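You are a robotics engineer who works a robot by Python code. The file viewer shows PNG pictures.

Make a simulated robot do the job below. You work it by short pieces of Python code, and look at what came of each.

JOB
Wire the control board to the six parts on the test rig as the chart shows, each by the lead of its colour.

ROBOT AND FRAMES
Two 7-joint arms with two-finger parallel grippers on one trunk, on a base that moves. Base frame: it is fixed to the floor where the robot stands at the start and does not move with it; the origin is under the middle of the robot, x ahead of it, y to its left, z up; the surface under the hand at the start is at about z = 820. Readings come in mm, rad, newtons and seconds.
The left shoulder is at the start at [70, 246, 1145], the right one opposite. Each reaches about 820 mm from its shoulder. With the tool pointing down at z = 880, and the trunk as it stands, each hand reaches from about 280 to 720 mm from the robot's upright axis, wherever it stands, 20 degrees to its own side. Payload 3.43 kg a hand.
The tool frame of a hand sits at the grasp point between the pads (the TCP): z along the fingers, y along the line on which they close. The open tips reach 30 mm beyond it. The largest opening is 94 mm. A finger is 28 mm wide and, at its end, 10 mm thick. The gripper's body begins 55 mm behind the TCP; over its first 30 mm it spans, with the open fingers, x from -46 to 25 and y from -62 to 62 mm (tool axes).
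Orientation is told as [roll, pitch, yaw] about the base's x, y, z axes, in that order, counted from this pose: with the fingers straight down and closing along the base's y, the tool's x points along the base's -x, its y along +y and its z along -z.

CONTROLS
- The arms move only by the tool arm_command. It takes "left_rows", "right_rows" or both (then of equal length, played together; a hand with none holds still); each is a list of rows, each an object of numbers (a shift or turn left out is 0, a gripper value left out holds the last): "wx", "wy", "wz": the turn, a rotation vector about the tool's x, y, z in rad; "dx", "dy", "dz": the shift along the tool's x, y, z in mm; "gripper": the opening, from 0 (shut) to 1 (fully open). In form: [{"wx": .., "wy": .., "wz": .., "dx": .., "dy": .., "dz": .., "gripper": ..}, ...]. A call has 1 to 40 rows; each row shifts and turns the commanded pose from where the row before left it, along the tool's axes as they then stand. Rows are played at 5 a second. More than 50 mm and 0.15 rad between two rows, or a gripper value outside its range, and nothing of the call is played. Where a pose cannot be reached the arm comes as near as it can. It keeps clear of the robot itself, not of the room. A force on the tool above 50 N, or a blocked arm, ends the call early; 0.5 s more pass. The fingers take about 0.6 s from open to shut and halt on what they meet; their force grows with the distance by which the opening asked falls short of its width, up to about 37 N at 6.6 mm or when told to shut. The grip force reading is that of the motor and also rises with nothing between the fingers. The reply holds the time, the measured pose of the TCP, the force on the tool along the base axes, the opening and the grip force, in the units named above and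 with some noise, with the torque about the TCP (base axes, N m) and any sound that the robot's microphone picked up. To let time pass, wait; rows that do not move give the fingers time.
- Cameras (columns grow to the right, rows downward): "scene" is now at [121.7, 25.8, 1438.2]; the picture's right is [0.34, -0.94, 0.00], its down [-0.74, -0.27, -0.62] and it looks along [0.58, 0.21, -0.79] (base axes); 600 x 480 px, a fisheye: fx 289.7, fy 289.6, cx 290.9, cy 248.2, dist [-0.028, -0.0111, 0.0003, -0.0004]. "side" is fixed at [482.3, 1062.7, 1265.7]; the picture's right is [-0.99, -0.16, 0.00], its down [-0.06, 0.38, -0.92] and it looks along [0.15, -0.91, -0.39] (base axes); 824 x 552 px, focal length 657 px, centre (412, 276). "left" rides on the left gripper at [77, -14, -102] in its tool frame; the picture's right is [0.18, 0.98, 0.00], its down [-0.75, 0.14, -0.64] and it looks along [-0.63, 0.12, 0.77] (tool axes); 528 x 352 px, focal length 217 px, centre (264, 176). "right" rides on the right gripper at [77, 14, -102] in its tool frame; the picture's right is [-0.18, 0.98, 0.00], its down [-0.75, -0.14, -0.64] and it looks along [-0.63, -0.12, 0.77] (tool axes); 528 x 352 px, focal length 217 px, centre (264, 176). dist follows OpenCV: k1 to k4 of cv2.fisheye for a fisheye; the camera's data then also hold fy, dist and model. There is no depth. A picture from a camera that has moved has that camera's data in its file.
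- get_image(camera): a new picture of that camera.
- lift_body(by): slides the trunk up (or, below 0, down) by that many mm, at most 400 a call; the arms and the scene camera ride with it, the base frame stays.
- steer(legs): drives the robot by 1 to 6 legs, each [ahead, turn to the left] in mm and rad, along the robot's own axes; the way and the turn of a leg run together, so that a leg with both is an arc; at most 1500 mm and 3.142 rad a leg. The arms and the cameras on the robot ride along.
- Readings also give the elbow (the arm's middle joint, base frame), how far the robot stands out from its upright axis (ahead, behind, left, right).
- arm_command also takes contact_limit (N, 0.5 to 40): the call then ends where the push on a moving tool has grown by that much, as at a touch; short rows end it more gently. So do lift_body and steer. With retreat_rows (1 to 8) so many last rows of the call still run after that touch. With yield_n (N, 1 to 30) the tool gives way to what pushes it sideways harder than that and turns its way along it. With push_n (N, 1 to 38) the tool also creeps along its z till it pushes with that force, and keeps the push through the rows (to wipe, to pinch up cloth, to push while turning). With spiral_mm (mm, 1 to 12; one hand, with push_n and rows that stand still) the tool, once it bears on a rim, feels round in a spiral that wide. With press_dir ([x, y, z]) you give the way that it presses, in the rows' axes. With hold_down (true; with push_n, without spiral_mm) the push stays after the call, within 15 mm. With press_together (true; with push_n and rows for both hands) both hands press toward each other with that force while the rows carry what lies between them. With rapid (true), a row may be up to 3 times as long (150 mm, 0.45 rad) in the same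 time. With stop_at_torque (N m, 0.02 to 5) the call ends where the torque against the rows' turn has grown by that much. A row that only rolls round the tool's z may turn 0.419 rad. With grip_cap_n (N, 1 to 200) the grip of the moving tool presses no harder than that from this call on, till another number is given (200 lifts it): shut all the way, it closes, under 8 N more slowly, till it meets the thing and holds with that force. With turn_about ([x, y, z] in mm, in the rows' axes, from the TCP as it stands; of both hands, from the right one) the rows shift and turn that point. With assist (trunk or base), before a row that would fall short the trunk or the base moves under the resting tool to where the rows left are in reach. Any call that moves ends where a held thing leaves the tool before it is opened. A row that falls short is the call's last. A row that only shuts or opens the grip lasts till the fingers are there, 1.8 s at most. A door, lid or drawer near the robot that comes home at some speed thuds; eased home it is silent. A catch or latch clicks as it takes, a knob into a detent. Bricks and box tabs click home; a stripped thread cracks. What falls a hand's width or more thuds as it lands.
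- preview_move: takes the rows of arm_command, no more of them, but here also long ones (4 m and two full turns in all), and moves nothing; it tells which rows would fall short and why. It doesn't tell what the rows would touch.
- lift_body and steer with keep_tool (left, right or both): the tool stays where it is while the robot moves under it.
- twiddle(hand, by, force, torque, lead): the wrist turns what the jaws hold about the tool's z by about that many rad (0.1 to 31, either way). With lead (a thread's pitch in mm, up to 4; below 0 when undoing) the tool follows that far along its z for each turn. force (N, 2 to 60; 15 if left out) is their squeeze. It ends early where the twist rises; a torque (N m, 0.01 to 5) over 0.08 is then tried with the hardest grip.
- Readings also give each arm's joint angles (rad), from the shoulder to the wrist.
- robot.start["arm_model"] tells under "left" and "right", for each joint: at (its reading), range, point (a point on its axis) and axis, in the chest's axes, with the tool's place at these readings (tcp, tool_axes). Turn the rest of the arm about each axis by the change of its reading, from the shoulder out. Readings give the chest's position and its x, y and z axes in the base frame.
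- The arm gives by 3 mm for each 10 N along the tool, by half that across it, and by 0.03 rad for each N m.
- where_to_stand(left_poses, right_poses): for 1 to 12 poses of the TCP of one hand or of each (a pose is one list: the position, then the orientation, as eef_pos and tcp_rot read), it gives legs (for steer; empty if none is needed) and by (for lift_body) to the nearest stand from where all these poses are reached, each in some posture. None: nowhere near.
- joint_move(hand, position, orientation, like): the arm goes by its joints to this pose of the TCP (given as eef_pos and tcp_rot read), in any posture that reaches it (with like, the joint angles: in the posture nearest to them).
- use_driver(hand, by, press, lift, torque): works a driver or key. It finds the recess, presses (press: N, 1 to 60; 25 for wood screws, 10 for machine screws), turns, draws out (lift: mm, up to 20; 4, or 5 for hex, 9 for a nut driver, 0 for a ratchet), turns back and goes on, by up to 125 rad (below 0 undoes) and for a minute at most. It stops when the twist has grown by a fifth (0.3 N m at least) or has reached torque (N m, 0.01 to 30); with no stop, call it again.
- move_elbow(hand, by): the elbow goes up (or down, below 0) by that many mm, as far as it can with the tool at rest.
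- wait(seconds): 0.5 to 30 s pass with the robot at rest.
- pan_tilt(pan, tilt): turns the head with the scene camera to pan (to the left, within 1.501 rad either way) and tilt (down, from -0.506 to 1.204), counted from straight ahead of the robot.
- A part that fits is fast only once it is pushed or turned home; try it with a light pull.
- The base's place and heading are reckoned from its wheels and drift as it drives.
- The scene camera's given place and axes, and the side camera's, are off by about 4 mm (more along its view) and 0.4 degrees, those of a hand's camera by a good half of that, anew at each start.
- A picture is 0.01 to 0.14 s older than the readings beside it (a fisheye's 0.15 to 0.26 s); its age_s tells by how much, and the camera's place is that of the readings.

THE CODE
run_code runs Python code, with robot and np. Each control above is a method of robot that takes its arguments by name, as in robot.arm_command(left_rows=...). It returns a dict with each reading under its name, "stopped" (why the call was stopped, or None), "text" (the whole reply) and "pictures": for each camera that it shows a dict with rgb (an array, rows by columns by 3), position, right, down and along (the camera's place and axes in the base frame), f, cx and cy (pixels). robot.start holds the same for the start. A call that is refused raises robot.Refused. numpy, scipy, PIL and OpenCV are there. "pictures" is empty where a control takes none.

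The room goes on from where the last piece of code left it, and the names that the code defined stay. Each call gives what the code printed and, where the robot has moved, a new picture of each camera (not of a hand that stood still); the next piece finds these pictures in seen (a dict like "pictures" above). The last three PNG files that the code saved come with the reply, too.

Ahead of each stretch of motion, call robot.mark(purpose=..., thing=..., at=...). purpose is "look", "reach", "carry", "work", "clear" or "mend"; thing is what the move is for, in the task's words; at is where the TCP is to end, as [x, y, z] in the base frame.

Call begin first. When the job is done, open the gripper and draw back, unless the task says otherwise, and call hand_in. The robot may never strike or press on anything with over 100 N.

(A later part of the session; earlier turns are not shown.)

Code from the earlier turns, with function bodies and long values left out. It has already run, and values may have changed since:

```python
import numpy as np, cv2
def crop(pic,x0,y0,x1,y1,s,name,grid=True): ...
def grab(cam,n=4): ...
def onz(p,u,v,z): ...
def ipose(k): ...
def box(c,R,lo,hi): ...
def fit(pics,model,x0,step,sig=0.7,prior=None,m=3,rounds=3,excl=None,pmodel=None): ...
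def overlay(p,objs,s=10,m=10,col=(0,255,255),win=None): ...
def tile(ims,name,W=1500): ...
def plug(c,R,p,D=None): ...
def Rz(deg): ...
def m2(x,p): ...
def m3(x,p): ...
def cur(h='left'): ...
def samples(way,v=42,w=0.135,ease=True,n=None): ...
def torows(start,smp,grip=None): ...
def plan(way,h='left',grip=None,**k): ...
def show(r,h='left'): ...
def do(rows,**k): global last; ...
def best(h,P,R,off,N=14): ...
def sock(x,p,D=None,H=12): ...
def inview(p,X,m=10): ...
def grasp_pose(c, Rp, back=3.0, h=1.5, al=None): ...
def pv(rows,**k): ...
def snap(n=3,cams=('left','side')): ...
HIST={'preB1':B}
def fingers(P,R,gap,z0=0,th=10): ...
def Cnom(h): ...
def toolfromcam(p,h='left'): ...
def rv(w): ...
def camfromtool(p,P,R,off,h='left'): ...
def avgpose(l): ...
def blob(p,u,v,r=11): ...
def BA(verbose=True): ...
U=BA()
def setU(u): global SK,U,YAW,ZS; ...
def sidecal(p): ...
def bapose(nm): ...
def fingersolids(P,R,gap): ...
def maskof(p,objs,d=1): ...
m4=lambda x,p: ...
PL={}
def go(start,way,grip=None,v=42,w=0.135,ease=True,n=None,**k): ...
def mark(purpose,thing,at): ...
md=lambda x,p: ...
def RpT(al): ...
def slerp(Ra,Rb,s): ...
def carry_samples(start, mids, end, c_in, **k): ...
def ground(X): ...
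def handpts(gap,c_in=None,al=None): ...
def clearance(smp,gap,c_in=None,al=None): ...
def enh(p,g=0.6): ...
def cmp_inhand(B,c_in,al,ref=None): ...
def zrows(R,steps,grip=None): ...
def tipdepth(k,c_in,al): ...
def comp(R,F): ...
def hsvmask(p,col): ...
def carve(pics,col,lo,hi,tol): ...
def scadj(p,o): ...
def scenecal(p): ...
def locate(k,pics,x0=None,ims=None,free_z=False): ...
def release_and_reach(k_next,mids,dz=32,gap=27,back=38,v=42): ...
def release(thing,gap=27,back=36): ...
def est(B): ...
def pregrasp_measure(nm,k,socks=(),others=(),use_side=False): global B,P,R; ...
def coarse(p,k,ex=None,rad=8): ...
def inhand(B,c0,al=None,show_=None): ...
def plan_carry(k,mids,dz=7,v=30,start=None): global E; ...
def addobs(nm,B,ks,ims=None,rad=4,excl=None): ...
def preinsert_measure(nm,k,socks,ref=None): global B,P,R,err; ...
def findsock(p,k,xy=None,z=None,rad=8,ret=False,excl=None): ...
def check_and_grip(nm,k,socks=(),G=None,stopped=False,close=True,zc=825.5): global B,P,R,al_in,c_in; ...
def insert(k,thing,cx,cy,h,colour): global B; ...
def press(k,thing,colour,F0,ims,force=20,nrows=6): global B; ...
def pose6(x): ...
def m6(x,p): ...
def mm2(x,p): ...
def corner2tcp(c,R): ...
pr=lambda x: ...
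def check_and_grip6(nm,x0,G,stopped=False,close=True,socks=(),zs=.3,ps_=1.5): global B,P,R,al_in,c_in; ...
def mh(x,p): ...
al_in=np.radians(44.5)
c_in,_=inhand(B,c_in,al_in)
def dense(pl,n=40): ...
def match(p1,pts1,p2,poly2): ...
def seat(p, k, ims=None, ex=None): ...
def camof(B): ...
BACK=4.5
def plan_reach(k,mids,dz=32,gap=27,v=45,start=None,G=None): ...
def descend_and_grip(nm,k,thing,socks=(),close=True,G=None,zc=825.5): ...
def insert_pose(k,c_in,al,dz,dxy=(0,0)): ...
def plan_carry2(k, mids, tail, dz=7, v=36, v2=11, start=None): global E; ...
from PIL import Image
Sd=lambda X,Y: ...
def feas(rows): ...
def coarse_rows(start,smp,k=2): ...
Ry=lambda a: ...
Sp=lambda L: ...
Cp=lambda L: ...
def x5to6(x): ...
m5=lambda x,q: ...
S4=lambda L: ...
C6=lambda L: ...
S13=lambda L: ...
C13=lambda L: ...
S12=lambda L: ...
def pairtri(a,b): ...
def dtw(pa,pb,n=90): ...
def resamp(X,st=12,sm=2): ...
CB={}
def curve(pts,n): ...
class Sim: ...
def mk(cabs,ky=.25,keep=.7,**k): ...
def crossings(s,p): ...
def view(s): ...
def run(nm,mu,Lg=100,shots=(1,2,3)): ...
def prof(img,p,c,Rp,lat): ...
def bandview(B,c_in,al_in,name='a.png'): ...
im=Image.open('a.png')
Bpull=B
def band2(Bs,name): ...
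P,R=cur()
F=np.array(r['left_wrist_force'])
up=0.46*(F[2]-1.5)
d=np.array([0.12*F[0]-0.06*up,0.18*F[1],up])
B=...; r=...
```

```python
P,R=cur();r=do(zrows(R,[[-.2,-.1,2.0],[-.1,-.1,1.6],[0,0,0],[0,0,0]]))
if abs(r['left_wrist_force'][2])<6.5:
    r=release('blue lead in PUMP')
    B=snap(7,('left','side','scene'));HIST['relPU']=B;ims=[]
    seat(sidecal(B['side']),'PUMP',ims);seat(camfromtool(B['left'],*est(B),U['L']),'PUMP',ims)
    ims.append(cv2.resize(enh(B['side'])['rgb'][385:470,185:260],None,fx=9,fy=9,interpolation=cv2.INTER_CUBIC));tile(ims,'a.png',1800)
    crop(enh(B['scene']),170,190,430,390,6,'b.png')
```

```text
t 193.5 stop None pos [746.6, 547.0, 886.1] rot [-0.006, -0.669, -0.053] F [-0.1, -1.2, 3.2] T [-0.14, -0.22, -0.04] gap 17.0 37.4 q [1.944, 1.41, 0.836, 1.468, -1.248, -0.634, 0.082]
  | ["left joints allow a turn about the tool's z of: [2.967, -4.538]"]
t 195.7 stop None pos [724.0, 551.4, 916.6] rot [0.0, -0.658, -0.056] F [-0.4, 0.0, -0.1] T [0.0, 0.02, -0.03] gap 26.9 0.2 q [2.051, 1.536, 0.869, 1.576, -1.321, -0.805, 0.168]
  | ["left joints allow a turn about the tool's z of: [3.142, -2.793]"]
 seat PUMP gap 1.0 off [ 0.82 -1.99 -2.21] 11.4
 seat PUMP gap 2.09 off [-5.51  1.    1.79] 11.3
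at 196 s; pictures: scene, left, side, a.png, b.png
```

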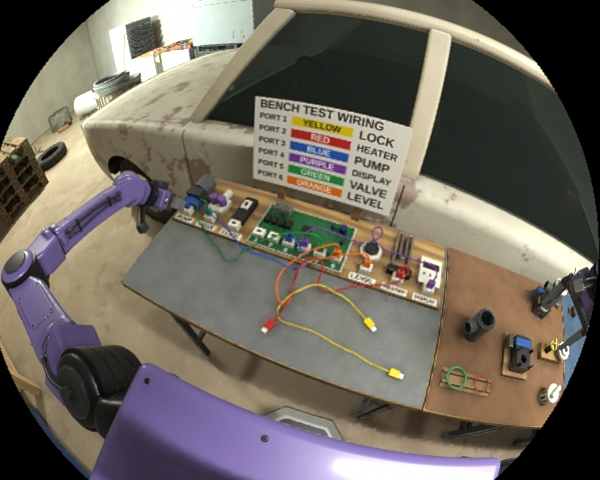

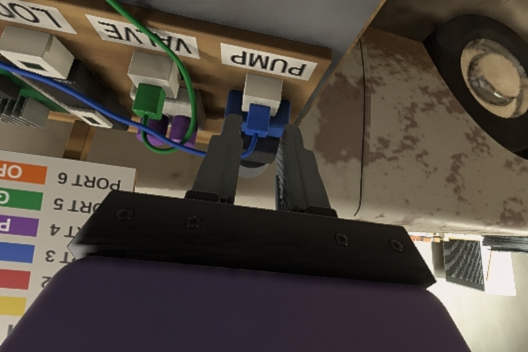

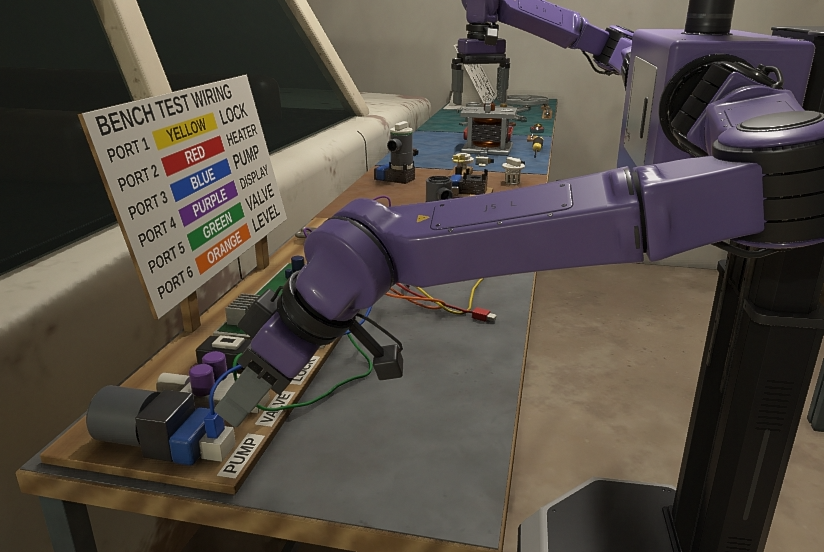

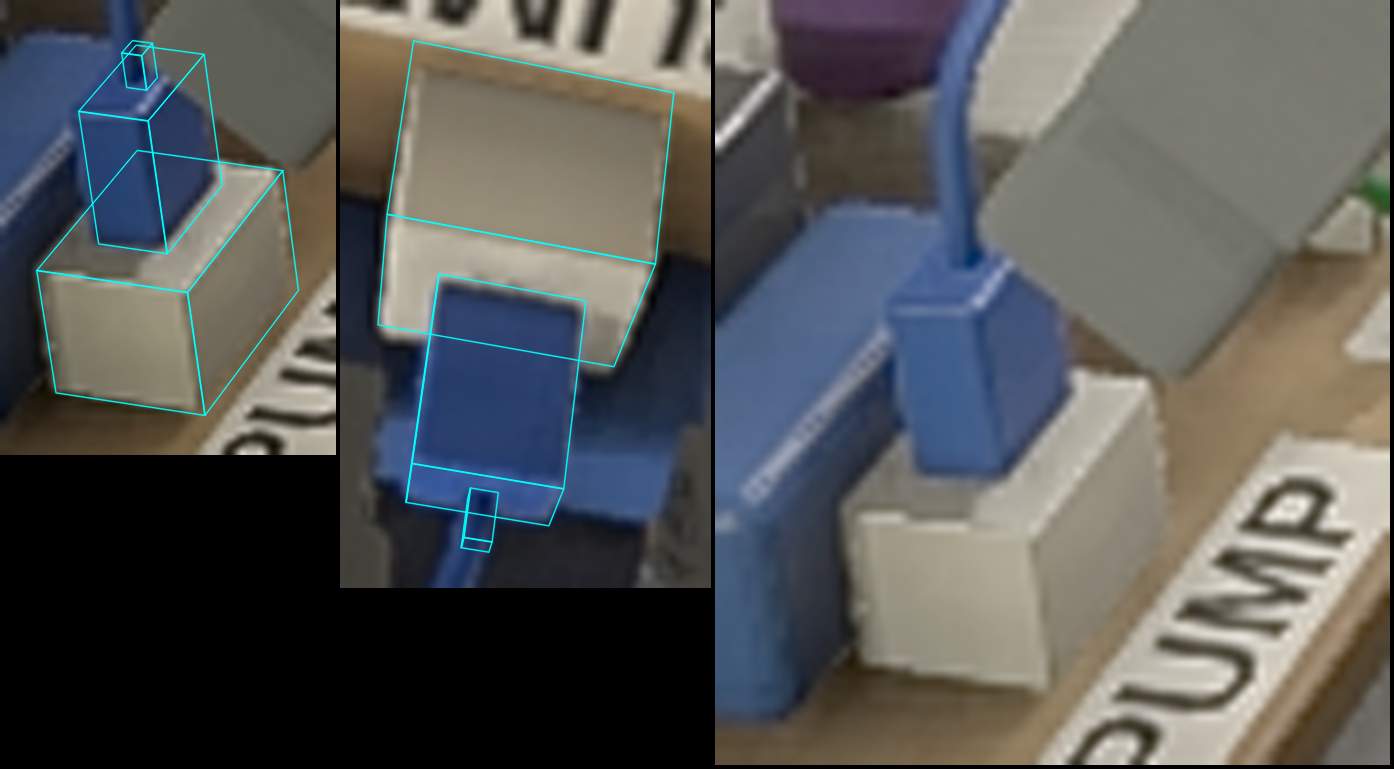

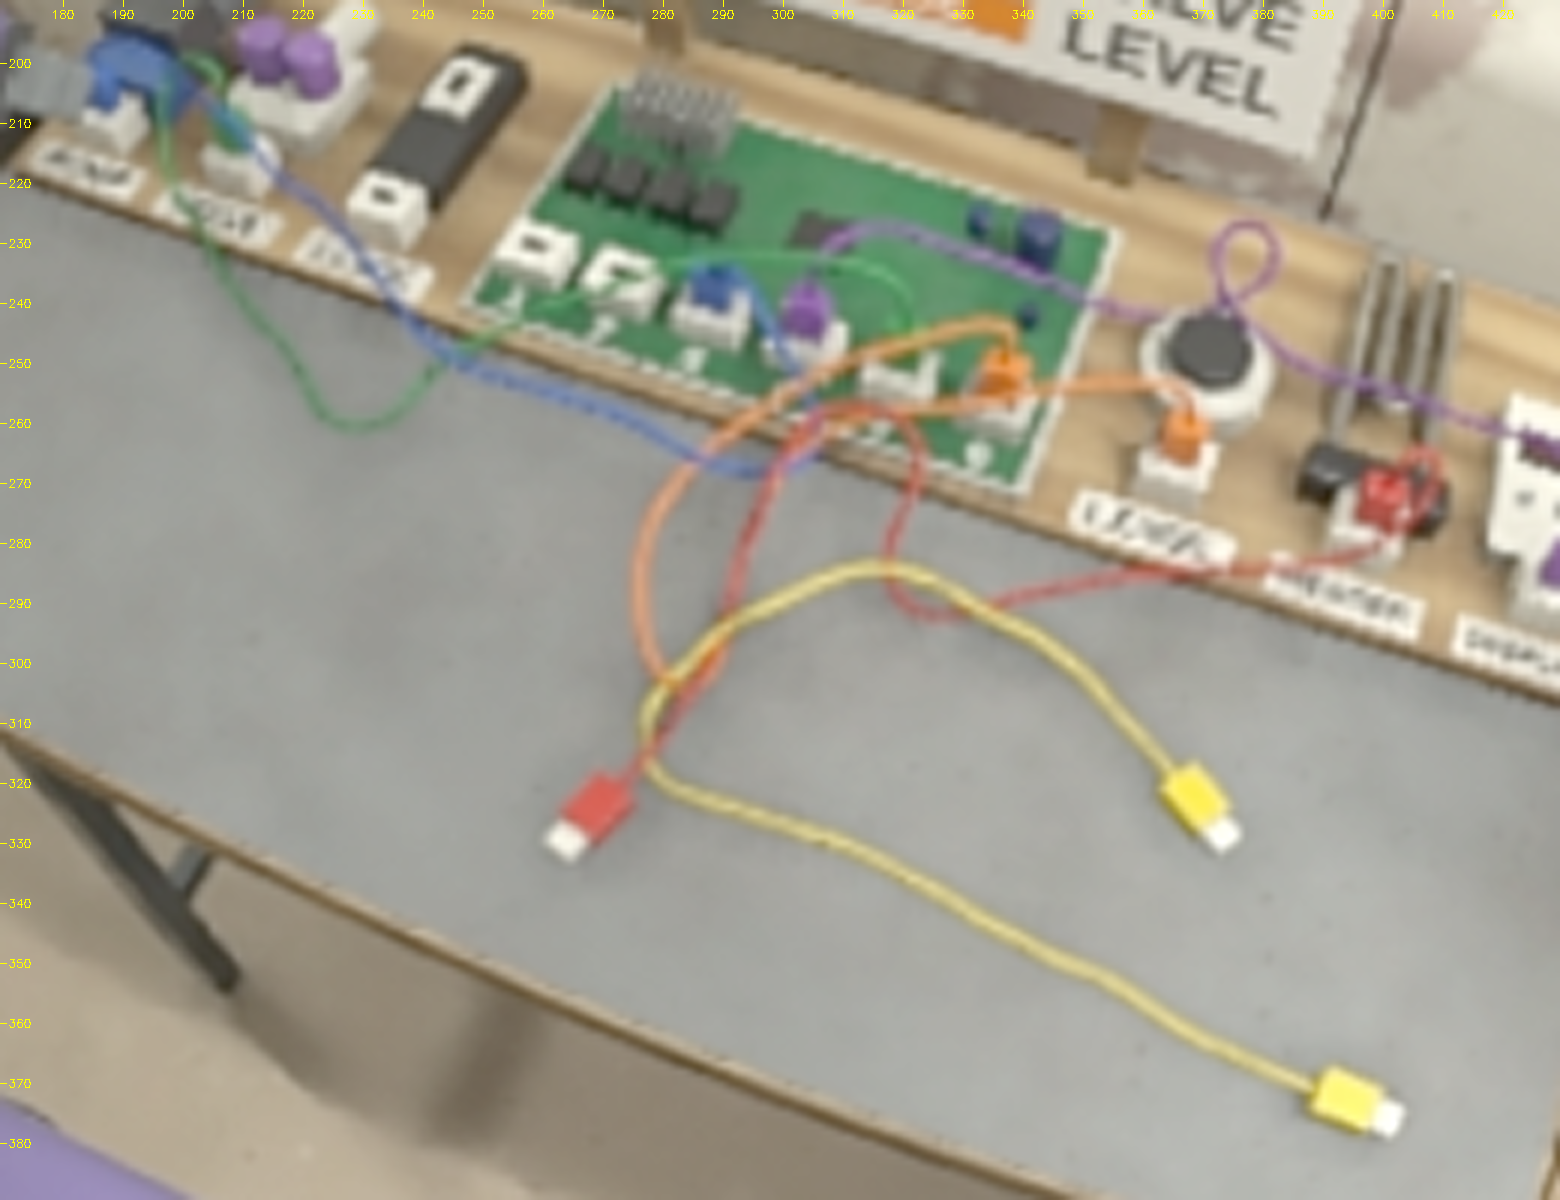

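```python
pc=scenecal(grab('scene',9));ps=sidecal(grab('side',5));ims=[]
for k,uv,th in [('Y1',(369,322.3),-130),('R2',(269,324.3),140),('Y2',(394.3,373),-100)]:
    X=onz(pc,*uv,829);best=None
    for dth in(-15,0,15):
        x,sd,e=fit([pc],m3,[X[0],X[1],th+dth],[1,1,3],.9)
        if best is None or e<best[1]:best=(x,e)
    x=best[0];print(k,x,best[1]);ims.append(overlay(pc,m3(x,pc),12,8));PL[k]=(x[0]-4.5,x[1],x[2])
x=locate('R2',[ps],ims=ims)
tile(ims,'a.png',1800)
rows,pre=plan_reach('Y1',[((690,520,960),0.03),((630,330,985),0.3),((605,80,975),0.8)],dz=36)
G=grasp_pose([*PL['Y1'][:2],825.5],Rz(PL['Y1'][2]),back=BACK,h=1.3);clearance([G],27)
print(len(rows),feas(rows+torows(pre,[G])))
```

```text
Y1 [ 607.4   -51.99 -127.42] 8.048420095570307
R2 [529.54 162.75 160.9 ] 5.8875442464292185
Y2 [ 504.26 -137.32  -97.88] 9.430223119825738
R2 [522.94 168.34 162.6 ] [0.1  0.15 0.54] 10.6
  fing [63, 95, 109, 116, 120, 123, 125, 125, 125, 123, 121, 119, 117, 113, 93, 66, 43, 33]
  body [132, 157, 173, 182, 189, 195, 198, 200, 200, 193, 186, 178, 169, 159, 134, 90, 60, 47]
  cam [110, 137, 159, 177, 194, 209, 223, 236, 247, 252, 257, 259, 259, 256, 236, 206, 180, 169]
  fing [-2]
  body [11]
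  cam [133]
18 (True, 'every row is in reach')
at 196 s; pictures: scene, side, a.png
```

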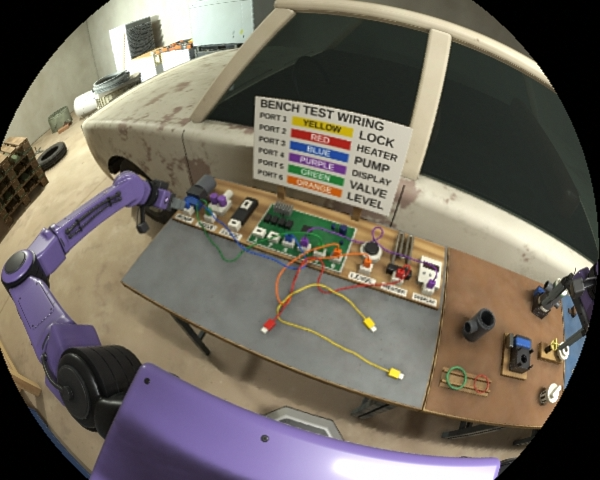

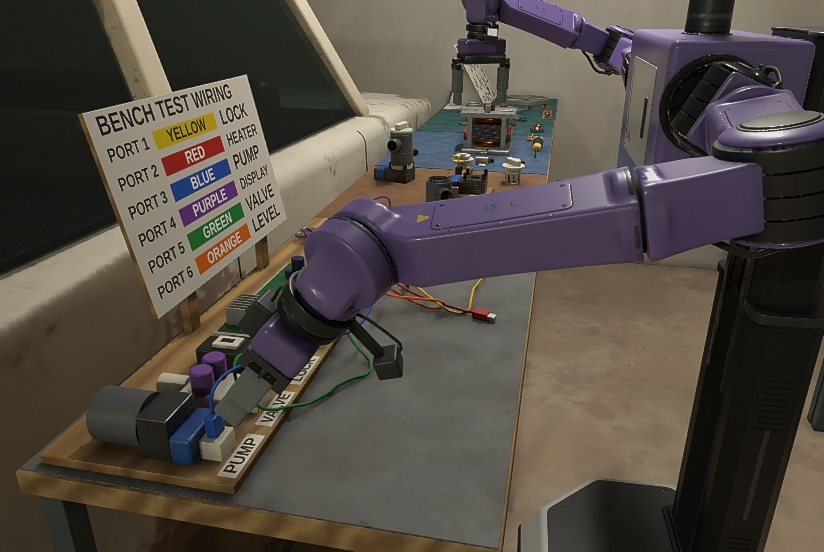

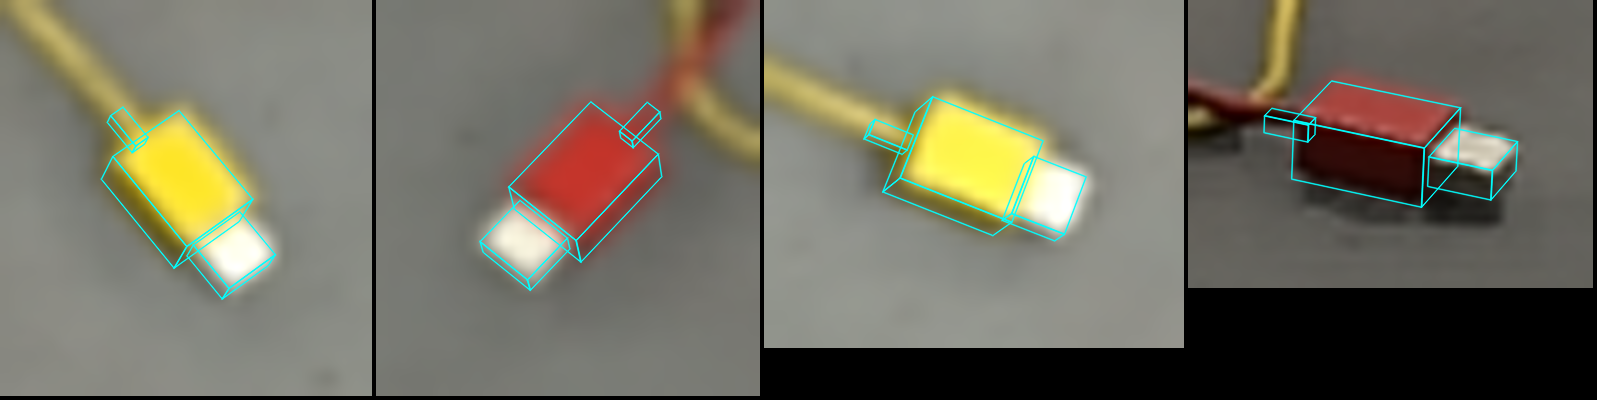

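```python
mark('reach','yellow lead, plug for port 1',pre[0]);r=do(rows)
p=pregrasp_measure('preY1','Y1',socks=(),others=(),use_side=False)
B3=snap(7,('side',));crop(enh(B3['side']),270,220,520,400,6,'b.png')
```

```text
t 199.8 stop None pos [615.9, -39.9, 887.2] rot [0.001, 0.871, 0.918] F [0.1, -0.6, 0.4] T [-0.02, -0.01, -0.02] gap 26.9 0.1 q [1.573, 0.38, 1.182, 1.442, -0.213, -1.215, 1.836]
  | ["left joints allow a turn about the tool's z of: [5.585, -1.745]"]
Y1 [ 600.64  -51.69 -127.78] was [ 602.9   -51.99 -127.42] 8.4
at 200 s; pictures: scene, left, side, a.png, b.png
```

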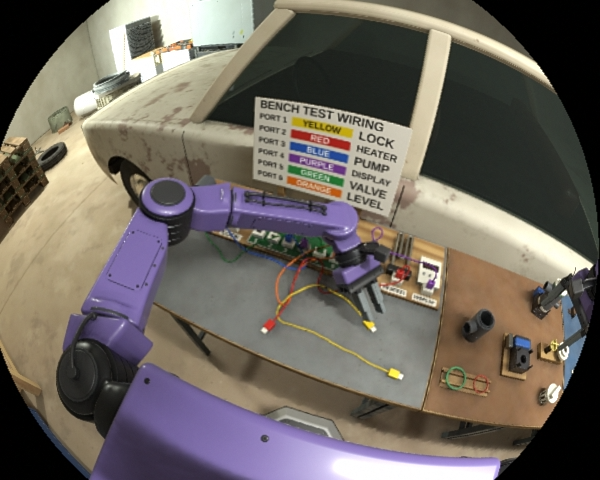

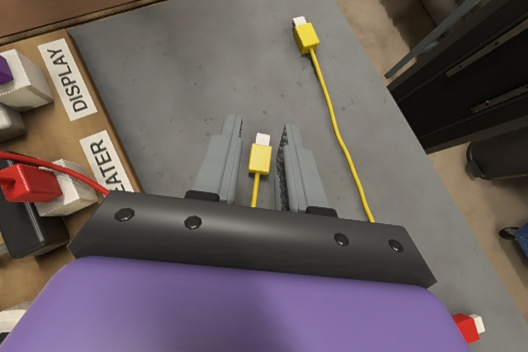

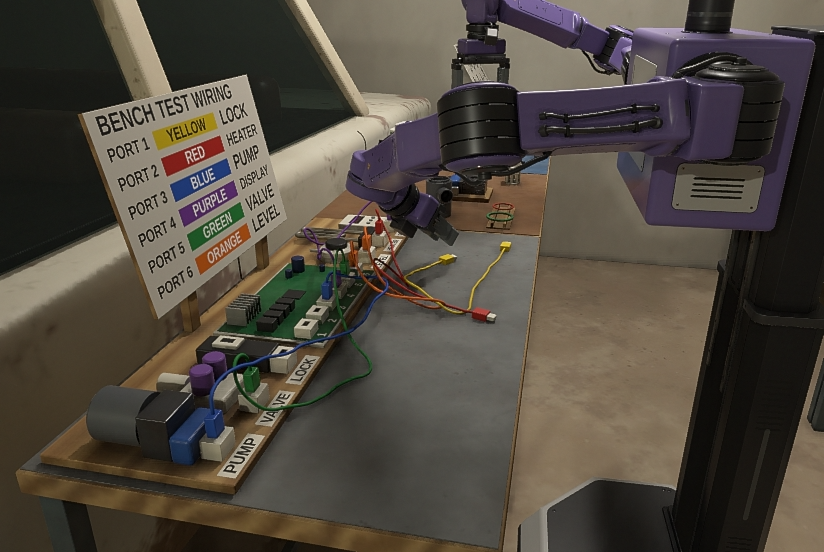

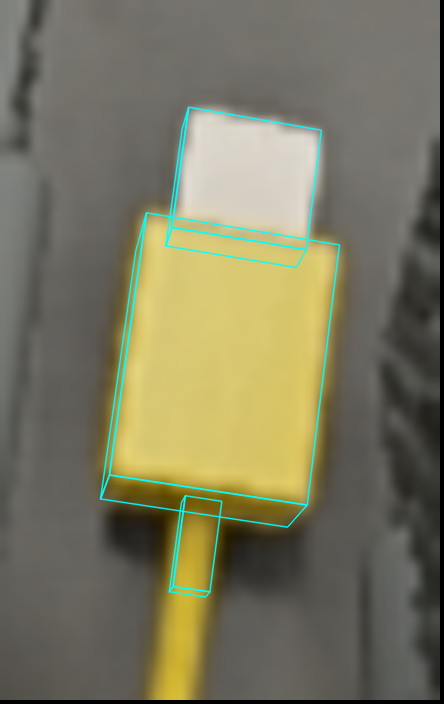

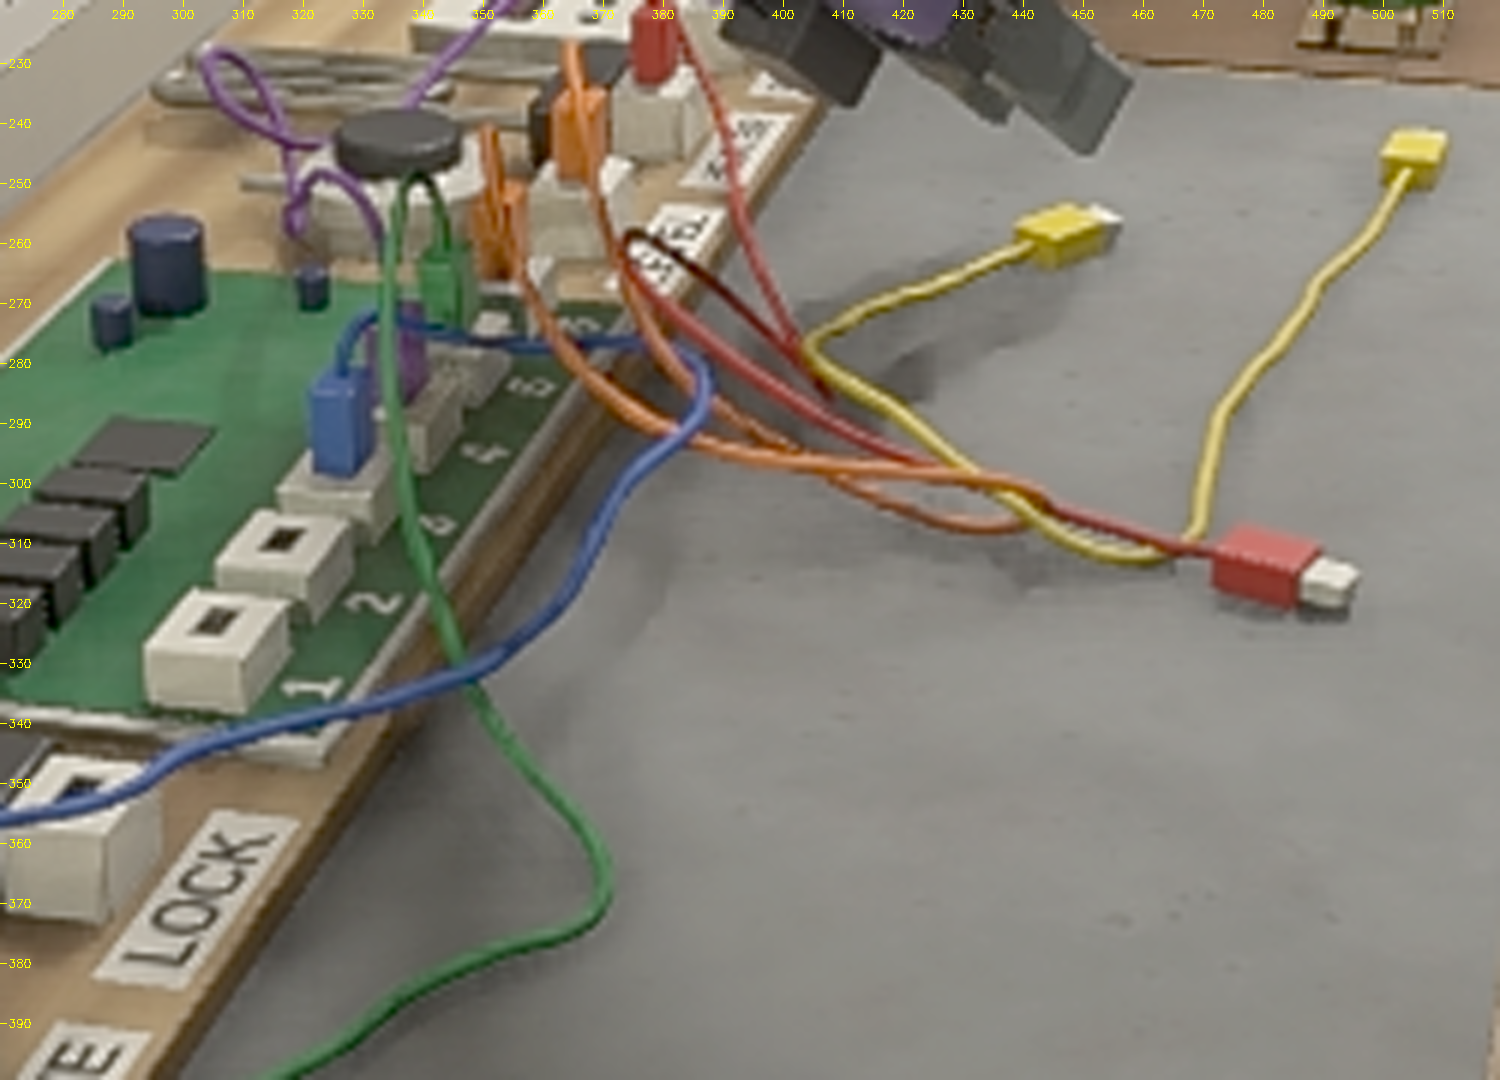

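```python
ps=sidecal(B3['side']);pcr=scenecal(HIST['relPU']['scene']);HIST['clearY1']=B3
ex=maskof(p,fingersolids(P,R,B['gap'])[::2]+fingersolids(P,R,B['gap'])[4:]+[box(P,R,[0,-40,-60],[16.5,-B['gap']/2+1.8,3])],0)
x,sd,e=fit([p,ps],m6,list(PL['Y1'])+[825.5,0,0],[1,1,3,1,3,3],0.6,excl=[ex,None]);print('Y1 6dof',x,e);ims=[overlay(ps,m6(x,ps),14,8)]
x,sd,e=fit([ps],m5,list(PL['Y1'])+[1,0],[1,1,3,3,3],0.6);print('Y1 side only',x,e)
pc=pcr
S6=lambda L:[(270+X/6,220+Y/6) for X,Y in L];C6b=lambda L:[(170+X/6,190+Y/6) for X,Y in L]
gs=S6([(443,255),(440,205),(418,178),(398,200),(388,280),(390,400),(410,520),(445,630),(490,720),(560,800),(600,860),(603,905),(560,935)])
gc=C6b([(915,335),(905,300),(870,272),(800,258),(700,262),(620,278),(560,305),(490,335),(440,375),(400,415),(360,430),(320,415),(290,365)])
X,d=dtw(gs,gc);Y,L=resamp(X,14);print('green',d.mean().round(1),np.round(Y).astype(int).tolist());CB['green']=Y
bs=S6([(345,372),(352,330),(380,315),(440,335),(520,345),(620,342),(690,358),(707,385),(690,420),(630,480),(595,540),(565,600),(510,650),(440,685),(330,712),(200,748),(130,790),(60,810),(0,820)])+[(255,361),(240,367),(226,373),(216,386),(213,400),(214,412)]
bc=C6b([(717,280),(728,268),(755,285),(785,340),(812,410),(815,450),(785,470),(735,470),(690,450),(630,418),(560,395),(490,372),(440,345),(390,290),(340,235),(285,180),(235,125),(190,85),(150,62),(120,60),(105,80)])
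X,d=dtw(bs,bc);Y,L=resamp(X,16);print('blue',d.mean().round(1),round(L),np.round(Y).astype(int).tolist());CB['blue2']=Y
tile(ims,'a.png')
```

```text
Y1 6dof [ 600.56  -51.82 -127.81  824.83    0.32    1.67] 8.730466023752058
Y1 side only [ 600.95  -48.41 -127.63    0.52    2.52] 9.42304043377151
green 1.4 [[751, 110, 874], [751, 113, 888], [753, 123, 898], [754, 137, 901], [751, 150, 905], [747, 163, 907], [744, 177, 904], [742, 191, 901], [738, 204, 897], [735, 217, 892], [731, 230, 887], [727, 242, 880], [722, 253, 872], [716, 264, 866], [710, 276, 860], [703, 286, 854], [696, 296, 846], [687, 304, 838], [677, 311, 832], [667, 320, 827], [659, 332, 826], [656, 346, 828], [658, 359, 830], [664, 372, 833]]
blue 1.1 590 [[752, 197, 876], [748, 183, 882], [740, 170, 878], [731, 159, 871], [720, 149, 866], [706, 140, 864], [691, 137, 862], [678, 145, 862], [675, 159, 857], [682, 167, 845], [690, 170, 832], [698, 174, 819], [706, 183, 809], [711, 197, 805], [713, 213, 808], [711, 227, 814], [708, 241, 821], [704, 254, 829], [700, 268, 836], [696, 282, 843], [696, 297, 849], [700, 312, 853], [705, 326, 857], [712, 340, 861], [719, 354, 864], [725, 368, 868], [732, 382, 870], [738, 397, 872], [745, 411, 875], [751, 425, 879], [757, 439, 884], [762, 454, 888], [766, 469, 892], [769, 484, 896], [773, 499, 897], [780, 510, 889], [780, 524, 882], [775, 536, 873]]
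at 200 s; pictures: a.png
```

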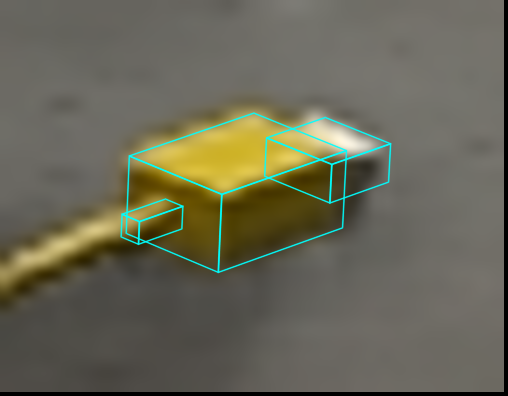

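```python
descend_and_grip('Y1','Y1','yellow lead, plug for port 1',socks=())
```

```text
t 201.9 stop None pos [612.1, -36.0, 851.3] rot [0.002, 0.871, 0.917] F [0.4, 0.5, 0.7] T [0.02, 0.0, 0.02] gap 26.9 0.1 q [1.518, 0.374, 1.162, 1.424, -0.244, -1.175, 1.784]
  | ["left joints allow a turn about the tool's z of: [5.411, -1.92]"]
 aim [611.96 -37.09 851.31] [-0.    0.87  0.91]
 P [611.93 -36.87 851.38] plug [ 601.38  -51.17 -127.92] z by size 825.1 in tool [-8.36 -0.35 30.26] corner z 821.35 back 3.83
t 202.4 stop None pos [612.3, -36.2, 851.0] rot [0.0, 0.871, 0.917] F [0.2, -0.9, 0.6] T [-0.02, 0.0, 0.01] gap 17.0 36.7 q [1.518, 0.374, 1.162, 1.424, -0.244, -1.175, 1.784]
  | ["left joints allow a turn about the tool's z of: [5.411, -1.92]"]
 inhand d [0.35] 8.7 c [-8.13  0.   30.53]
at 203 s; pictures: scene, left, side, a.png
```

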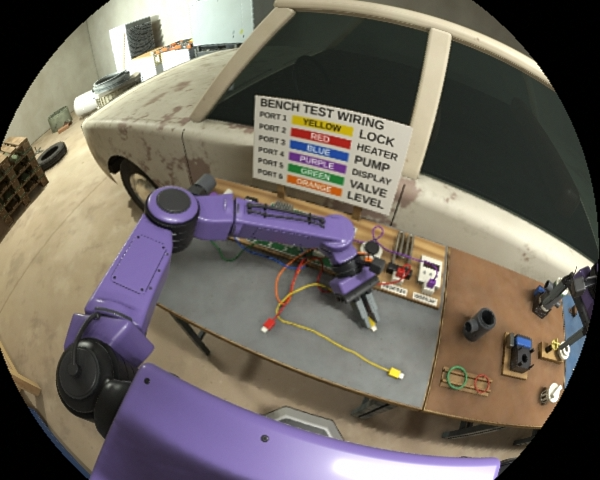

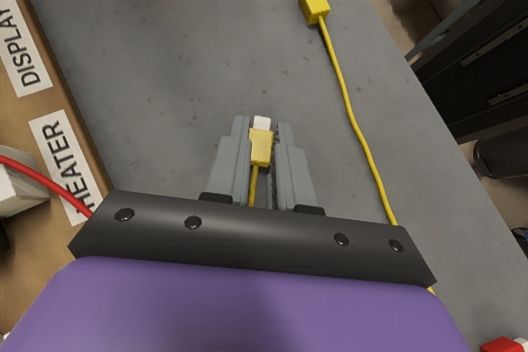

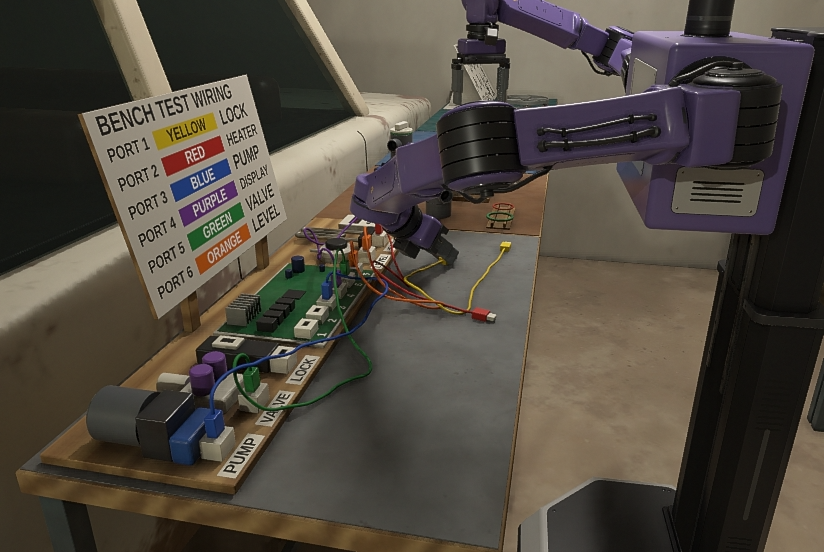

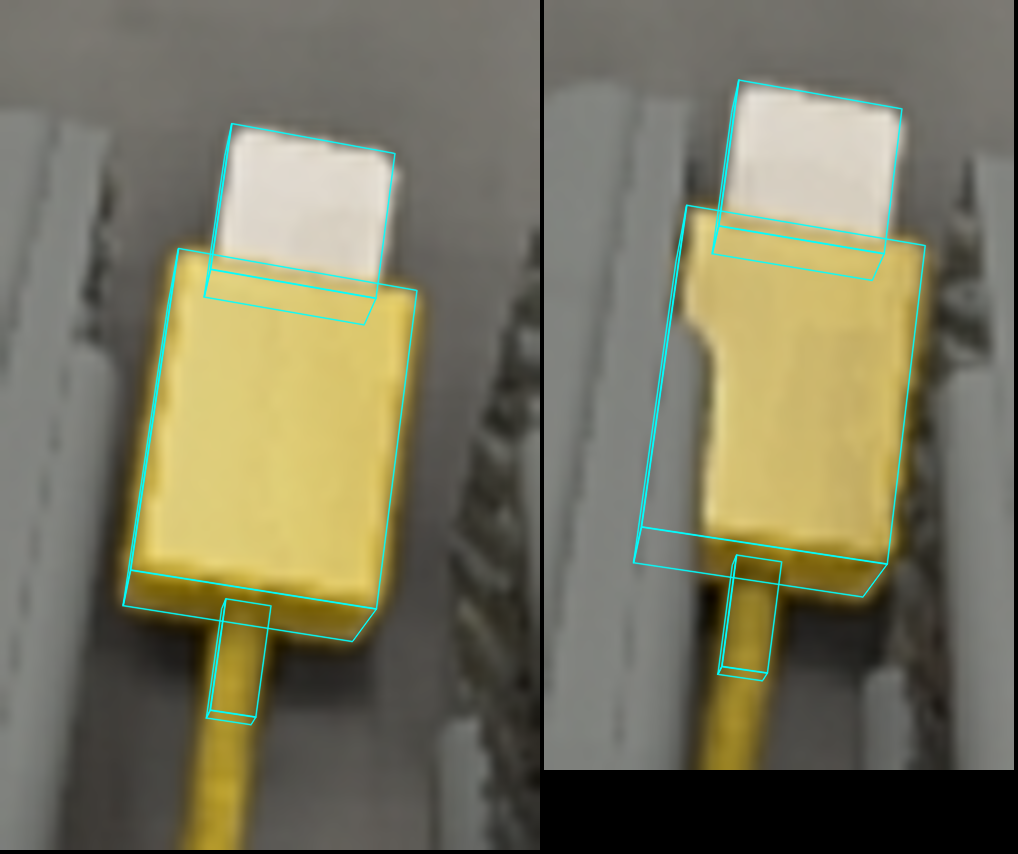

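```python
P,R=cur();E=insert_pose('1',c_in,al_in,8);c=P+R@c_in
Rt=slerp(R,E[1],0.5);T=(np.array([610,285,965.])-Rt@c_in,Rt)
smp=carry_samples((P,R),[(c+[-1,0,16],0.0),((590,-28,890),0.08),((565,55,965),0.25),((555,170,992),0.55)],T,c_in,v=36)
clearance(smp,17,c_in,al_in);rows=torows((P,R),smp)
smp2=carry_samples(T,[((705,305,925),0.8),((750,294,900),1.0)],E,c_in,v=26)
ok,t=feas(rows+torows(T,smp2));print(len(rows),t)
if ok:
    mark('carry','yellow lead to port 1',E[0]);r=do(rows)
    B=snap(5,('left','side','scene'));crop(enh(B['side']),280,160,540,400,4,'a.png');crop(enh(B['scene']),170,190,430,390,5,'b.png')
```

```text
fing [9, 36, 65, 92, 116, 134, 147, 156, 162, 162, 157, 149, 141, 137]
  body [23, 57, 99, 128, 154, 175, 191, 204, 214, 219, 219, 216, 211, 208]
  cam [145, 173, 204, 232, 257, 276, 289, 299, 304, 302, 294, 282, 269, 262]
  plug [8, 34, 62, 89, 112, 129, 140, 148, 152, 150, 144, 134, 124, 119]
14 every row is in reach
t 206.0 stop None pos [602.0, 289.8, 995.6] rot [-0.202, 0.102, 0.406] F [-1.0, -0.5, 0.1] T [-0.01, -0.01, 0.02] gap 17.0 36.8 q [2.19, 1.333, 1.023, 2.072, -0.723, -1.705, 1.616]
  | ["left joints allow a turn about the tool's z of: [4.712, -1.396]"]
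at 206 s; pictures: scene, left, side, a.png, b.png
```

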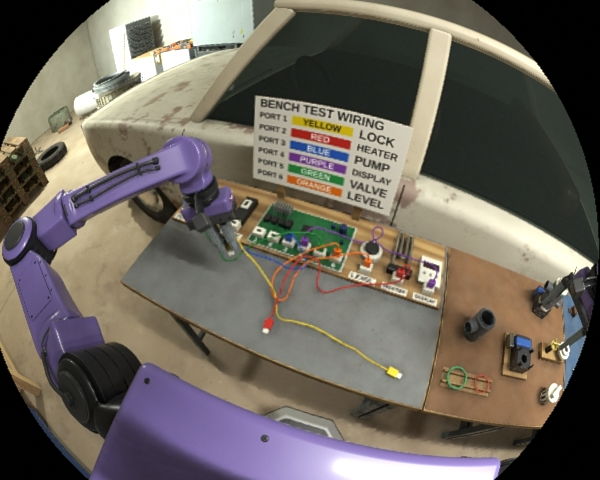

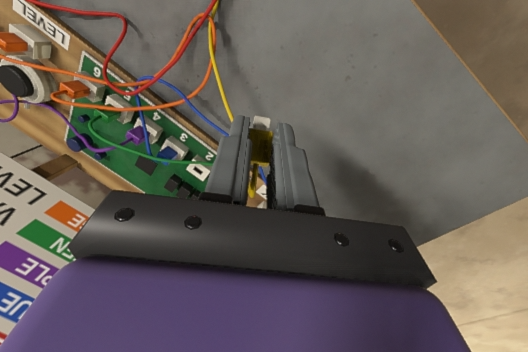

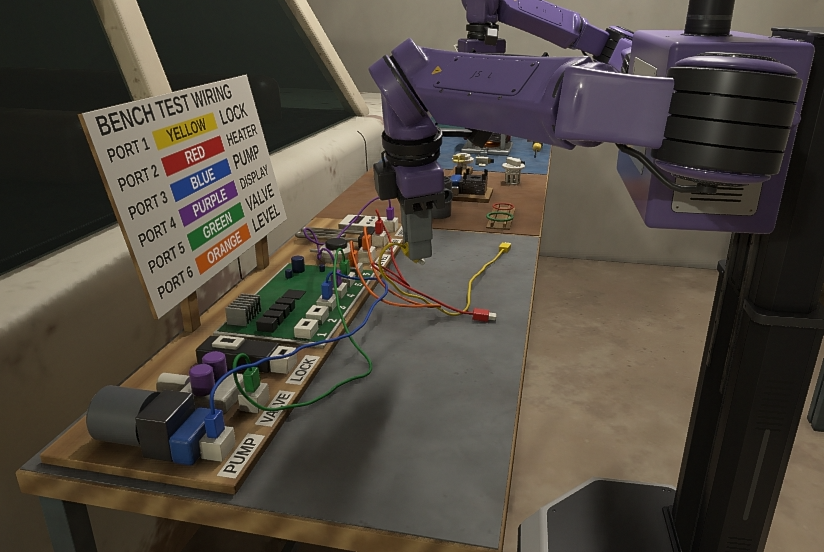

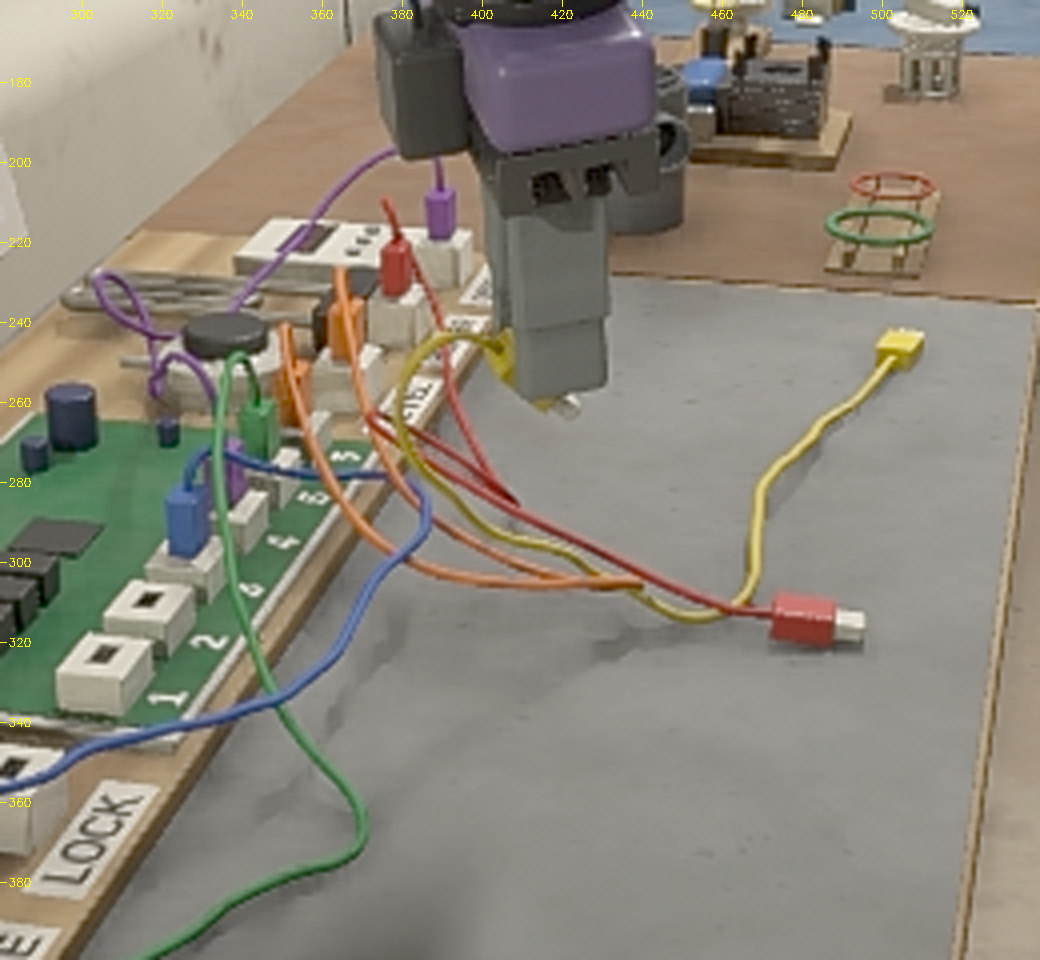

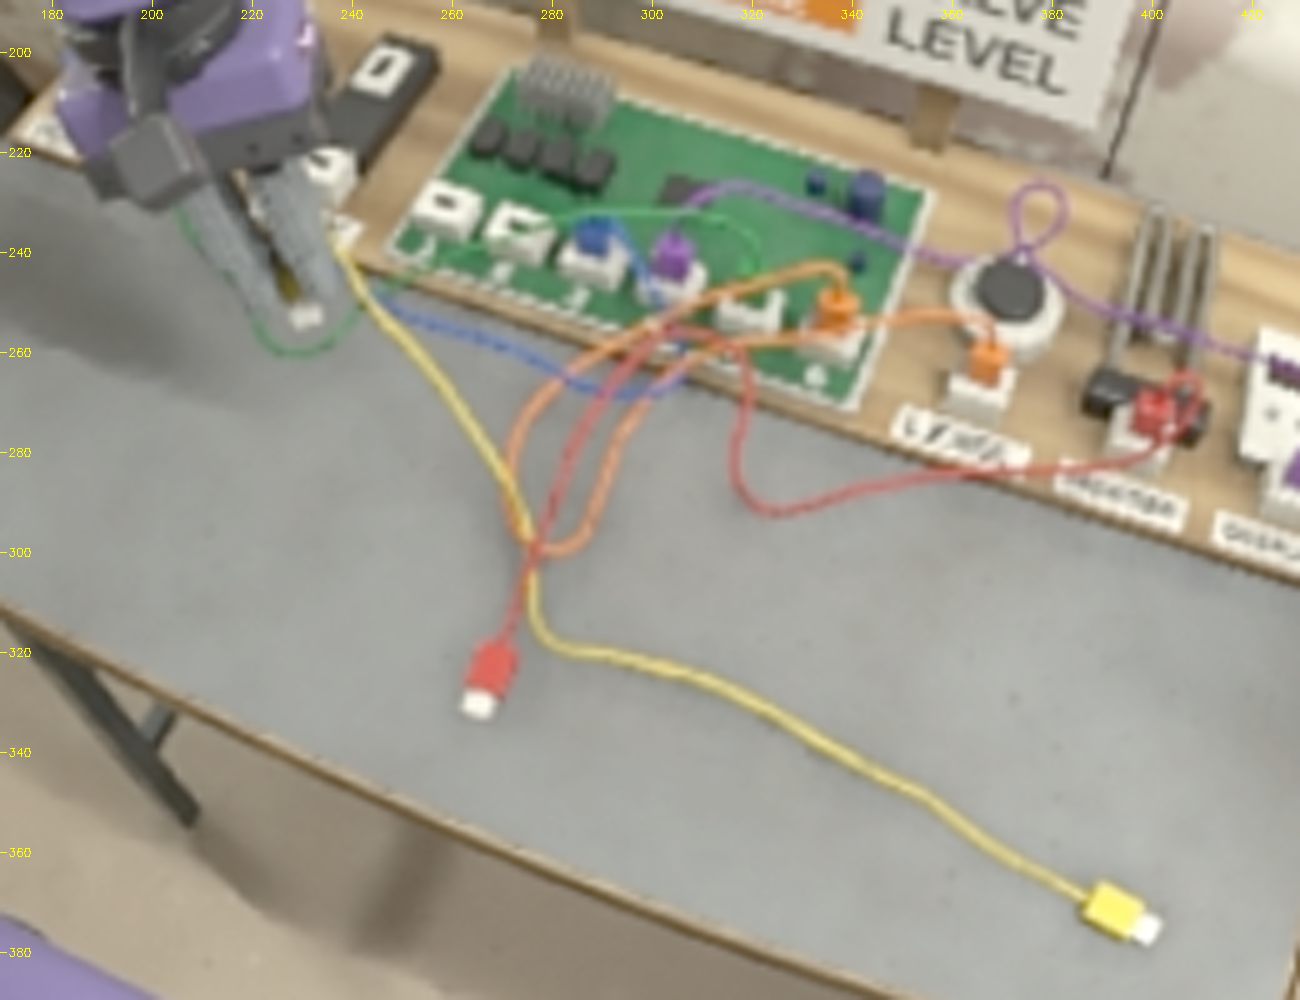

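```python
P,R=cur()
smp=carry_samples((P,R),[((690,312,935),0.7),((748,298,903),1.0)],E,c_in,v=26);clearance(smp,17,c_in,al_in)
rows=torows((P,R),smp);ok,t=feas(rows);print(len(rows),t)
if ok:
    r=do(rows);preinsert_measure('pre1','1',('1','LOCK'))
```

```text
fing [136, 133, 125, 116, 106, 95, 77, 54, 32, 22]
  body [209, 207, 199, 188, 175, 160, 146, 130, 114, 106]
  cam [259, 248, 229, 207, 182, 155, 129, 106, 90, 82]
  plug [118, 114, 108, 100, 92, 82, 57, 30, 15, 7]
10 every row is in reach
t 208.5 stop None pos [732.3, 292.1, 904.9] rot [-0.003, -0.677, -0.05] F [0.0, -0.1, 0.2] T [0.01, 0.03, 0.04] gap 17.0 36.7 q [1.841, 1.187, 1.002, 2.023, -1.997, -0.956, 1.354]
  | ["left joints allow a turn about the tool's z of: [5.585, -1.571]"]
 obs 1 [-1.06 -0.38] 11.7
 obs LOCK [-0.95 -0.63] 12.3
 hp [ 0.31  0.31  0.33 -0.22 -0.23  0.16] L [-1.63  3.24  0.33] ZS 853.75
 tip-hole [ 1.67 -0.9   9.04] tilt deg [-1.35 -0.11] yaw err 0.11279892613961362
at 209 s; pictures: scene, left, side, a.png
```

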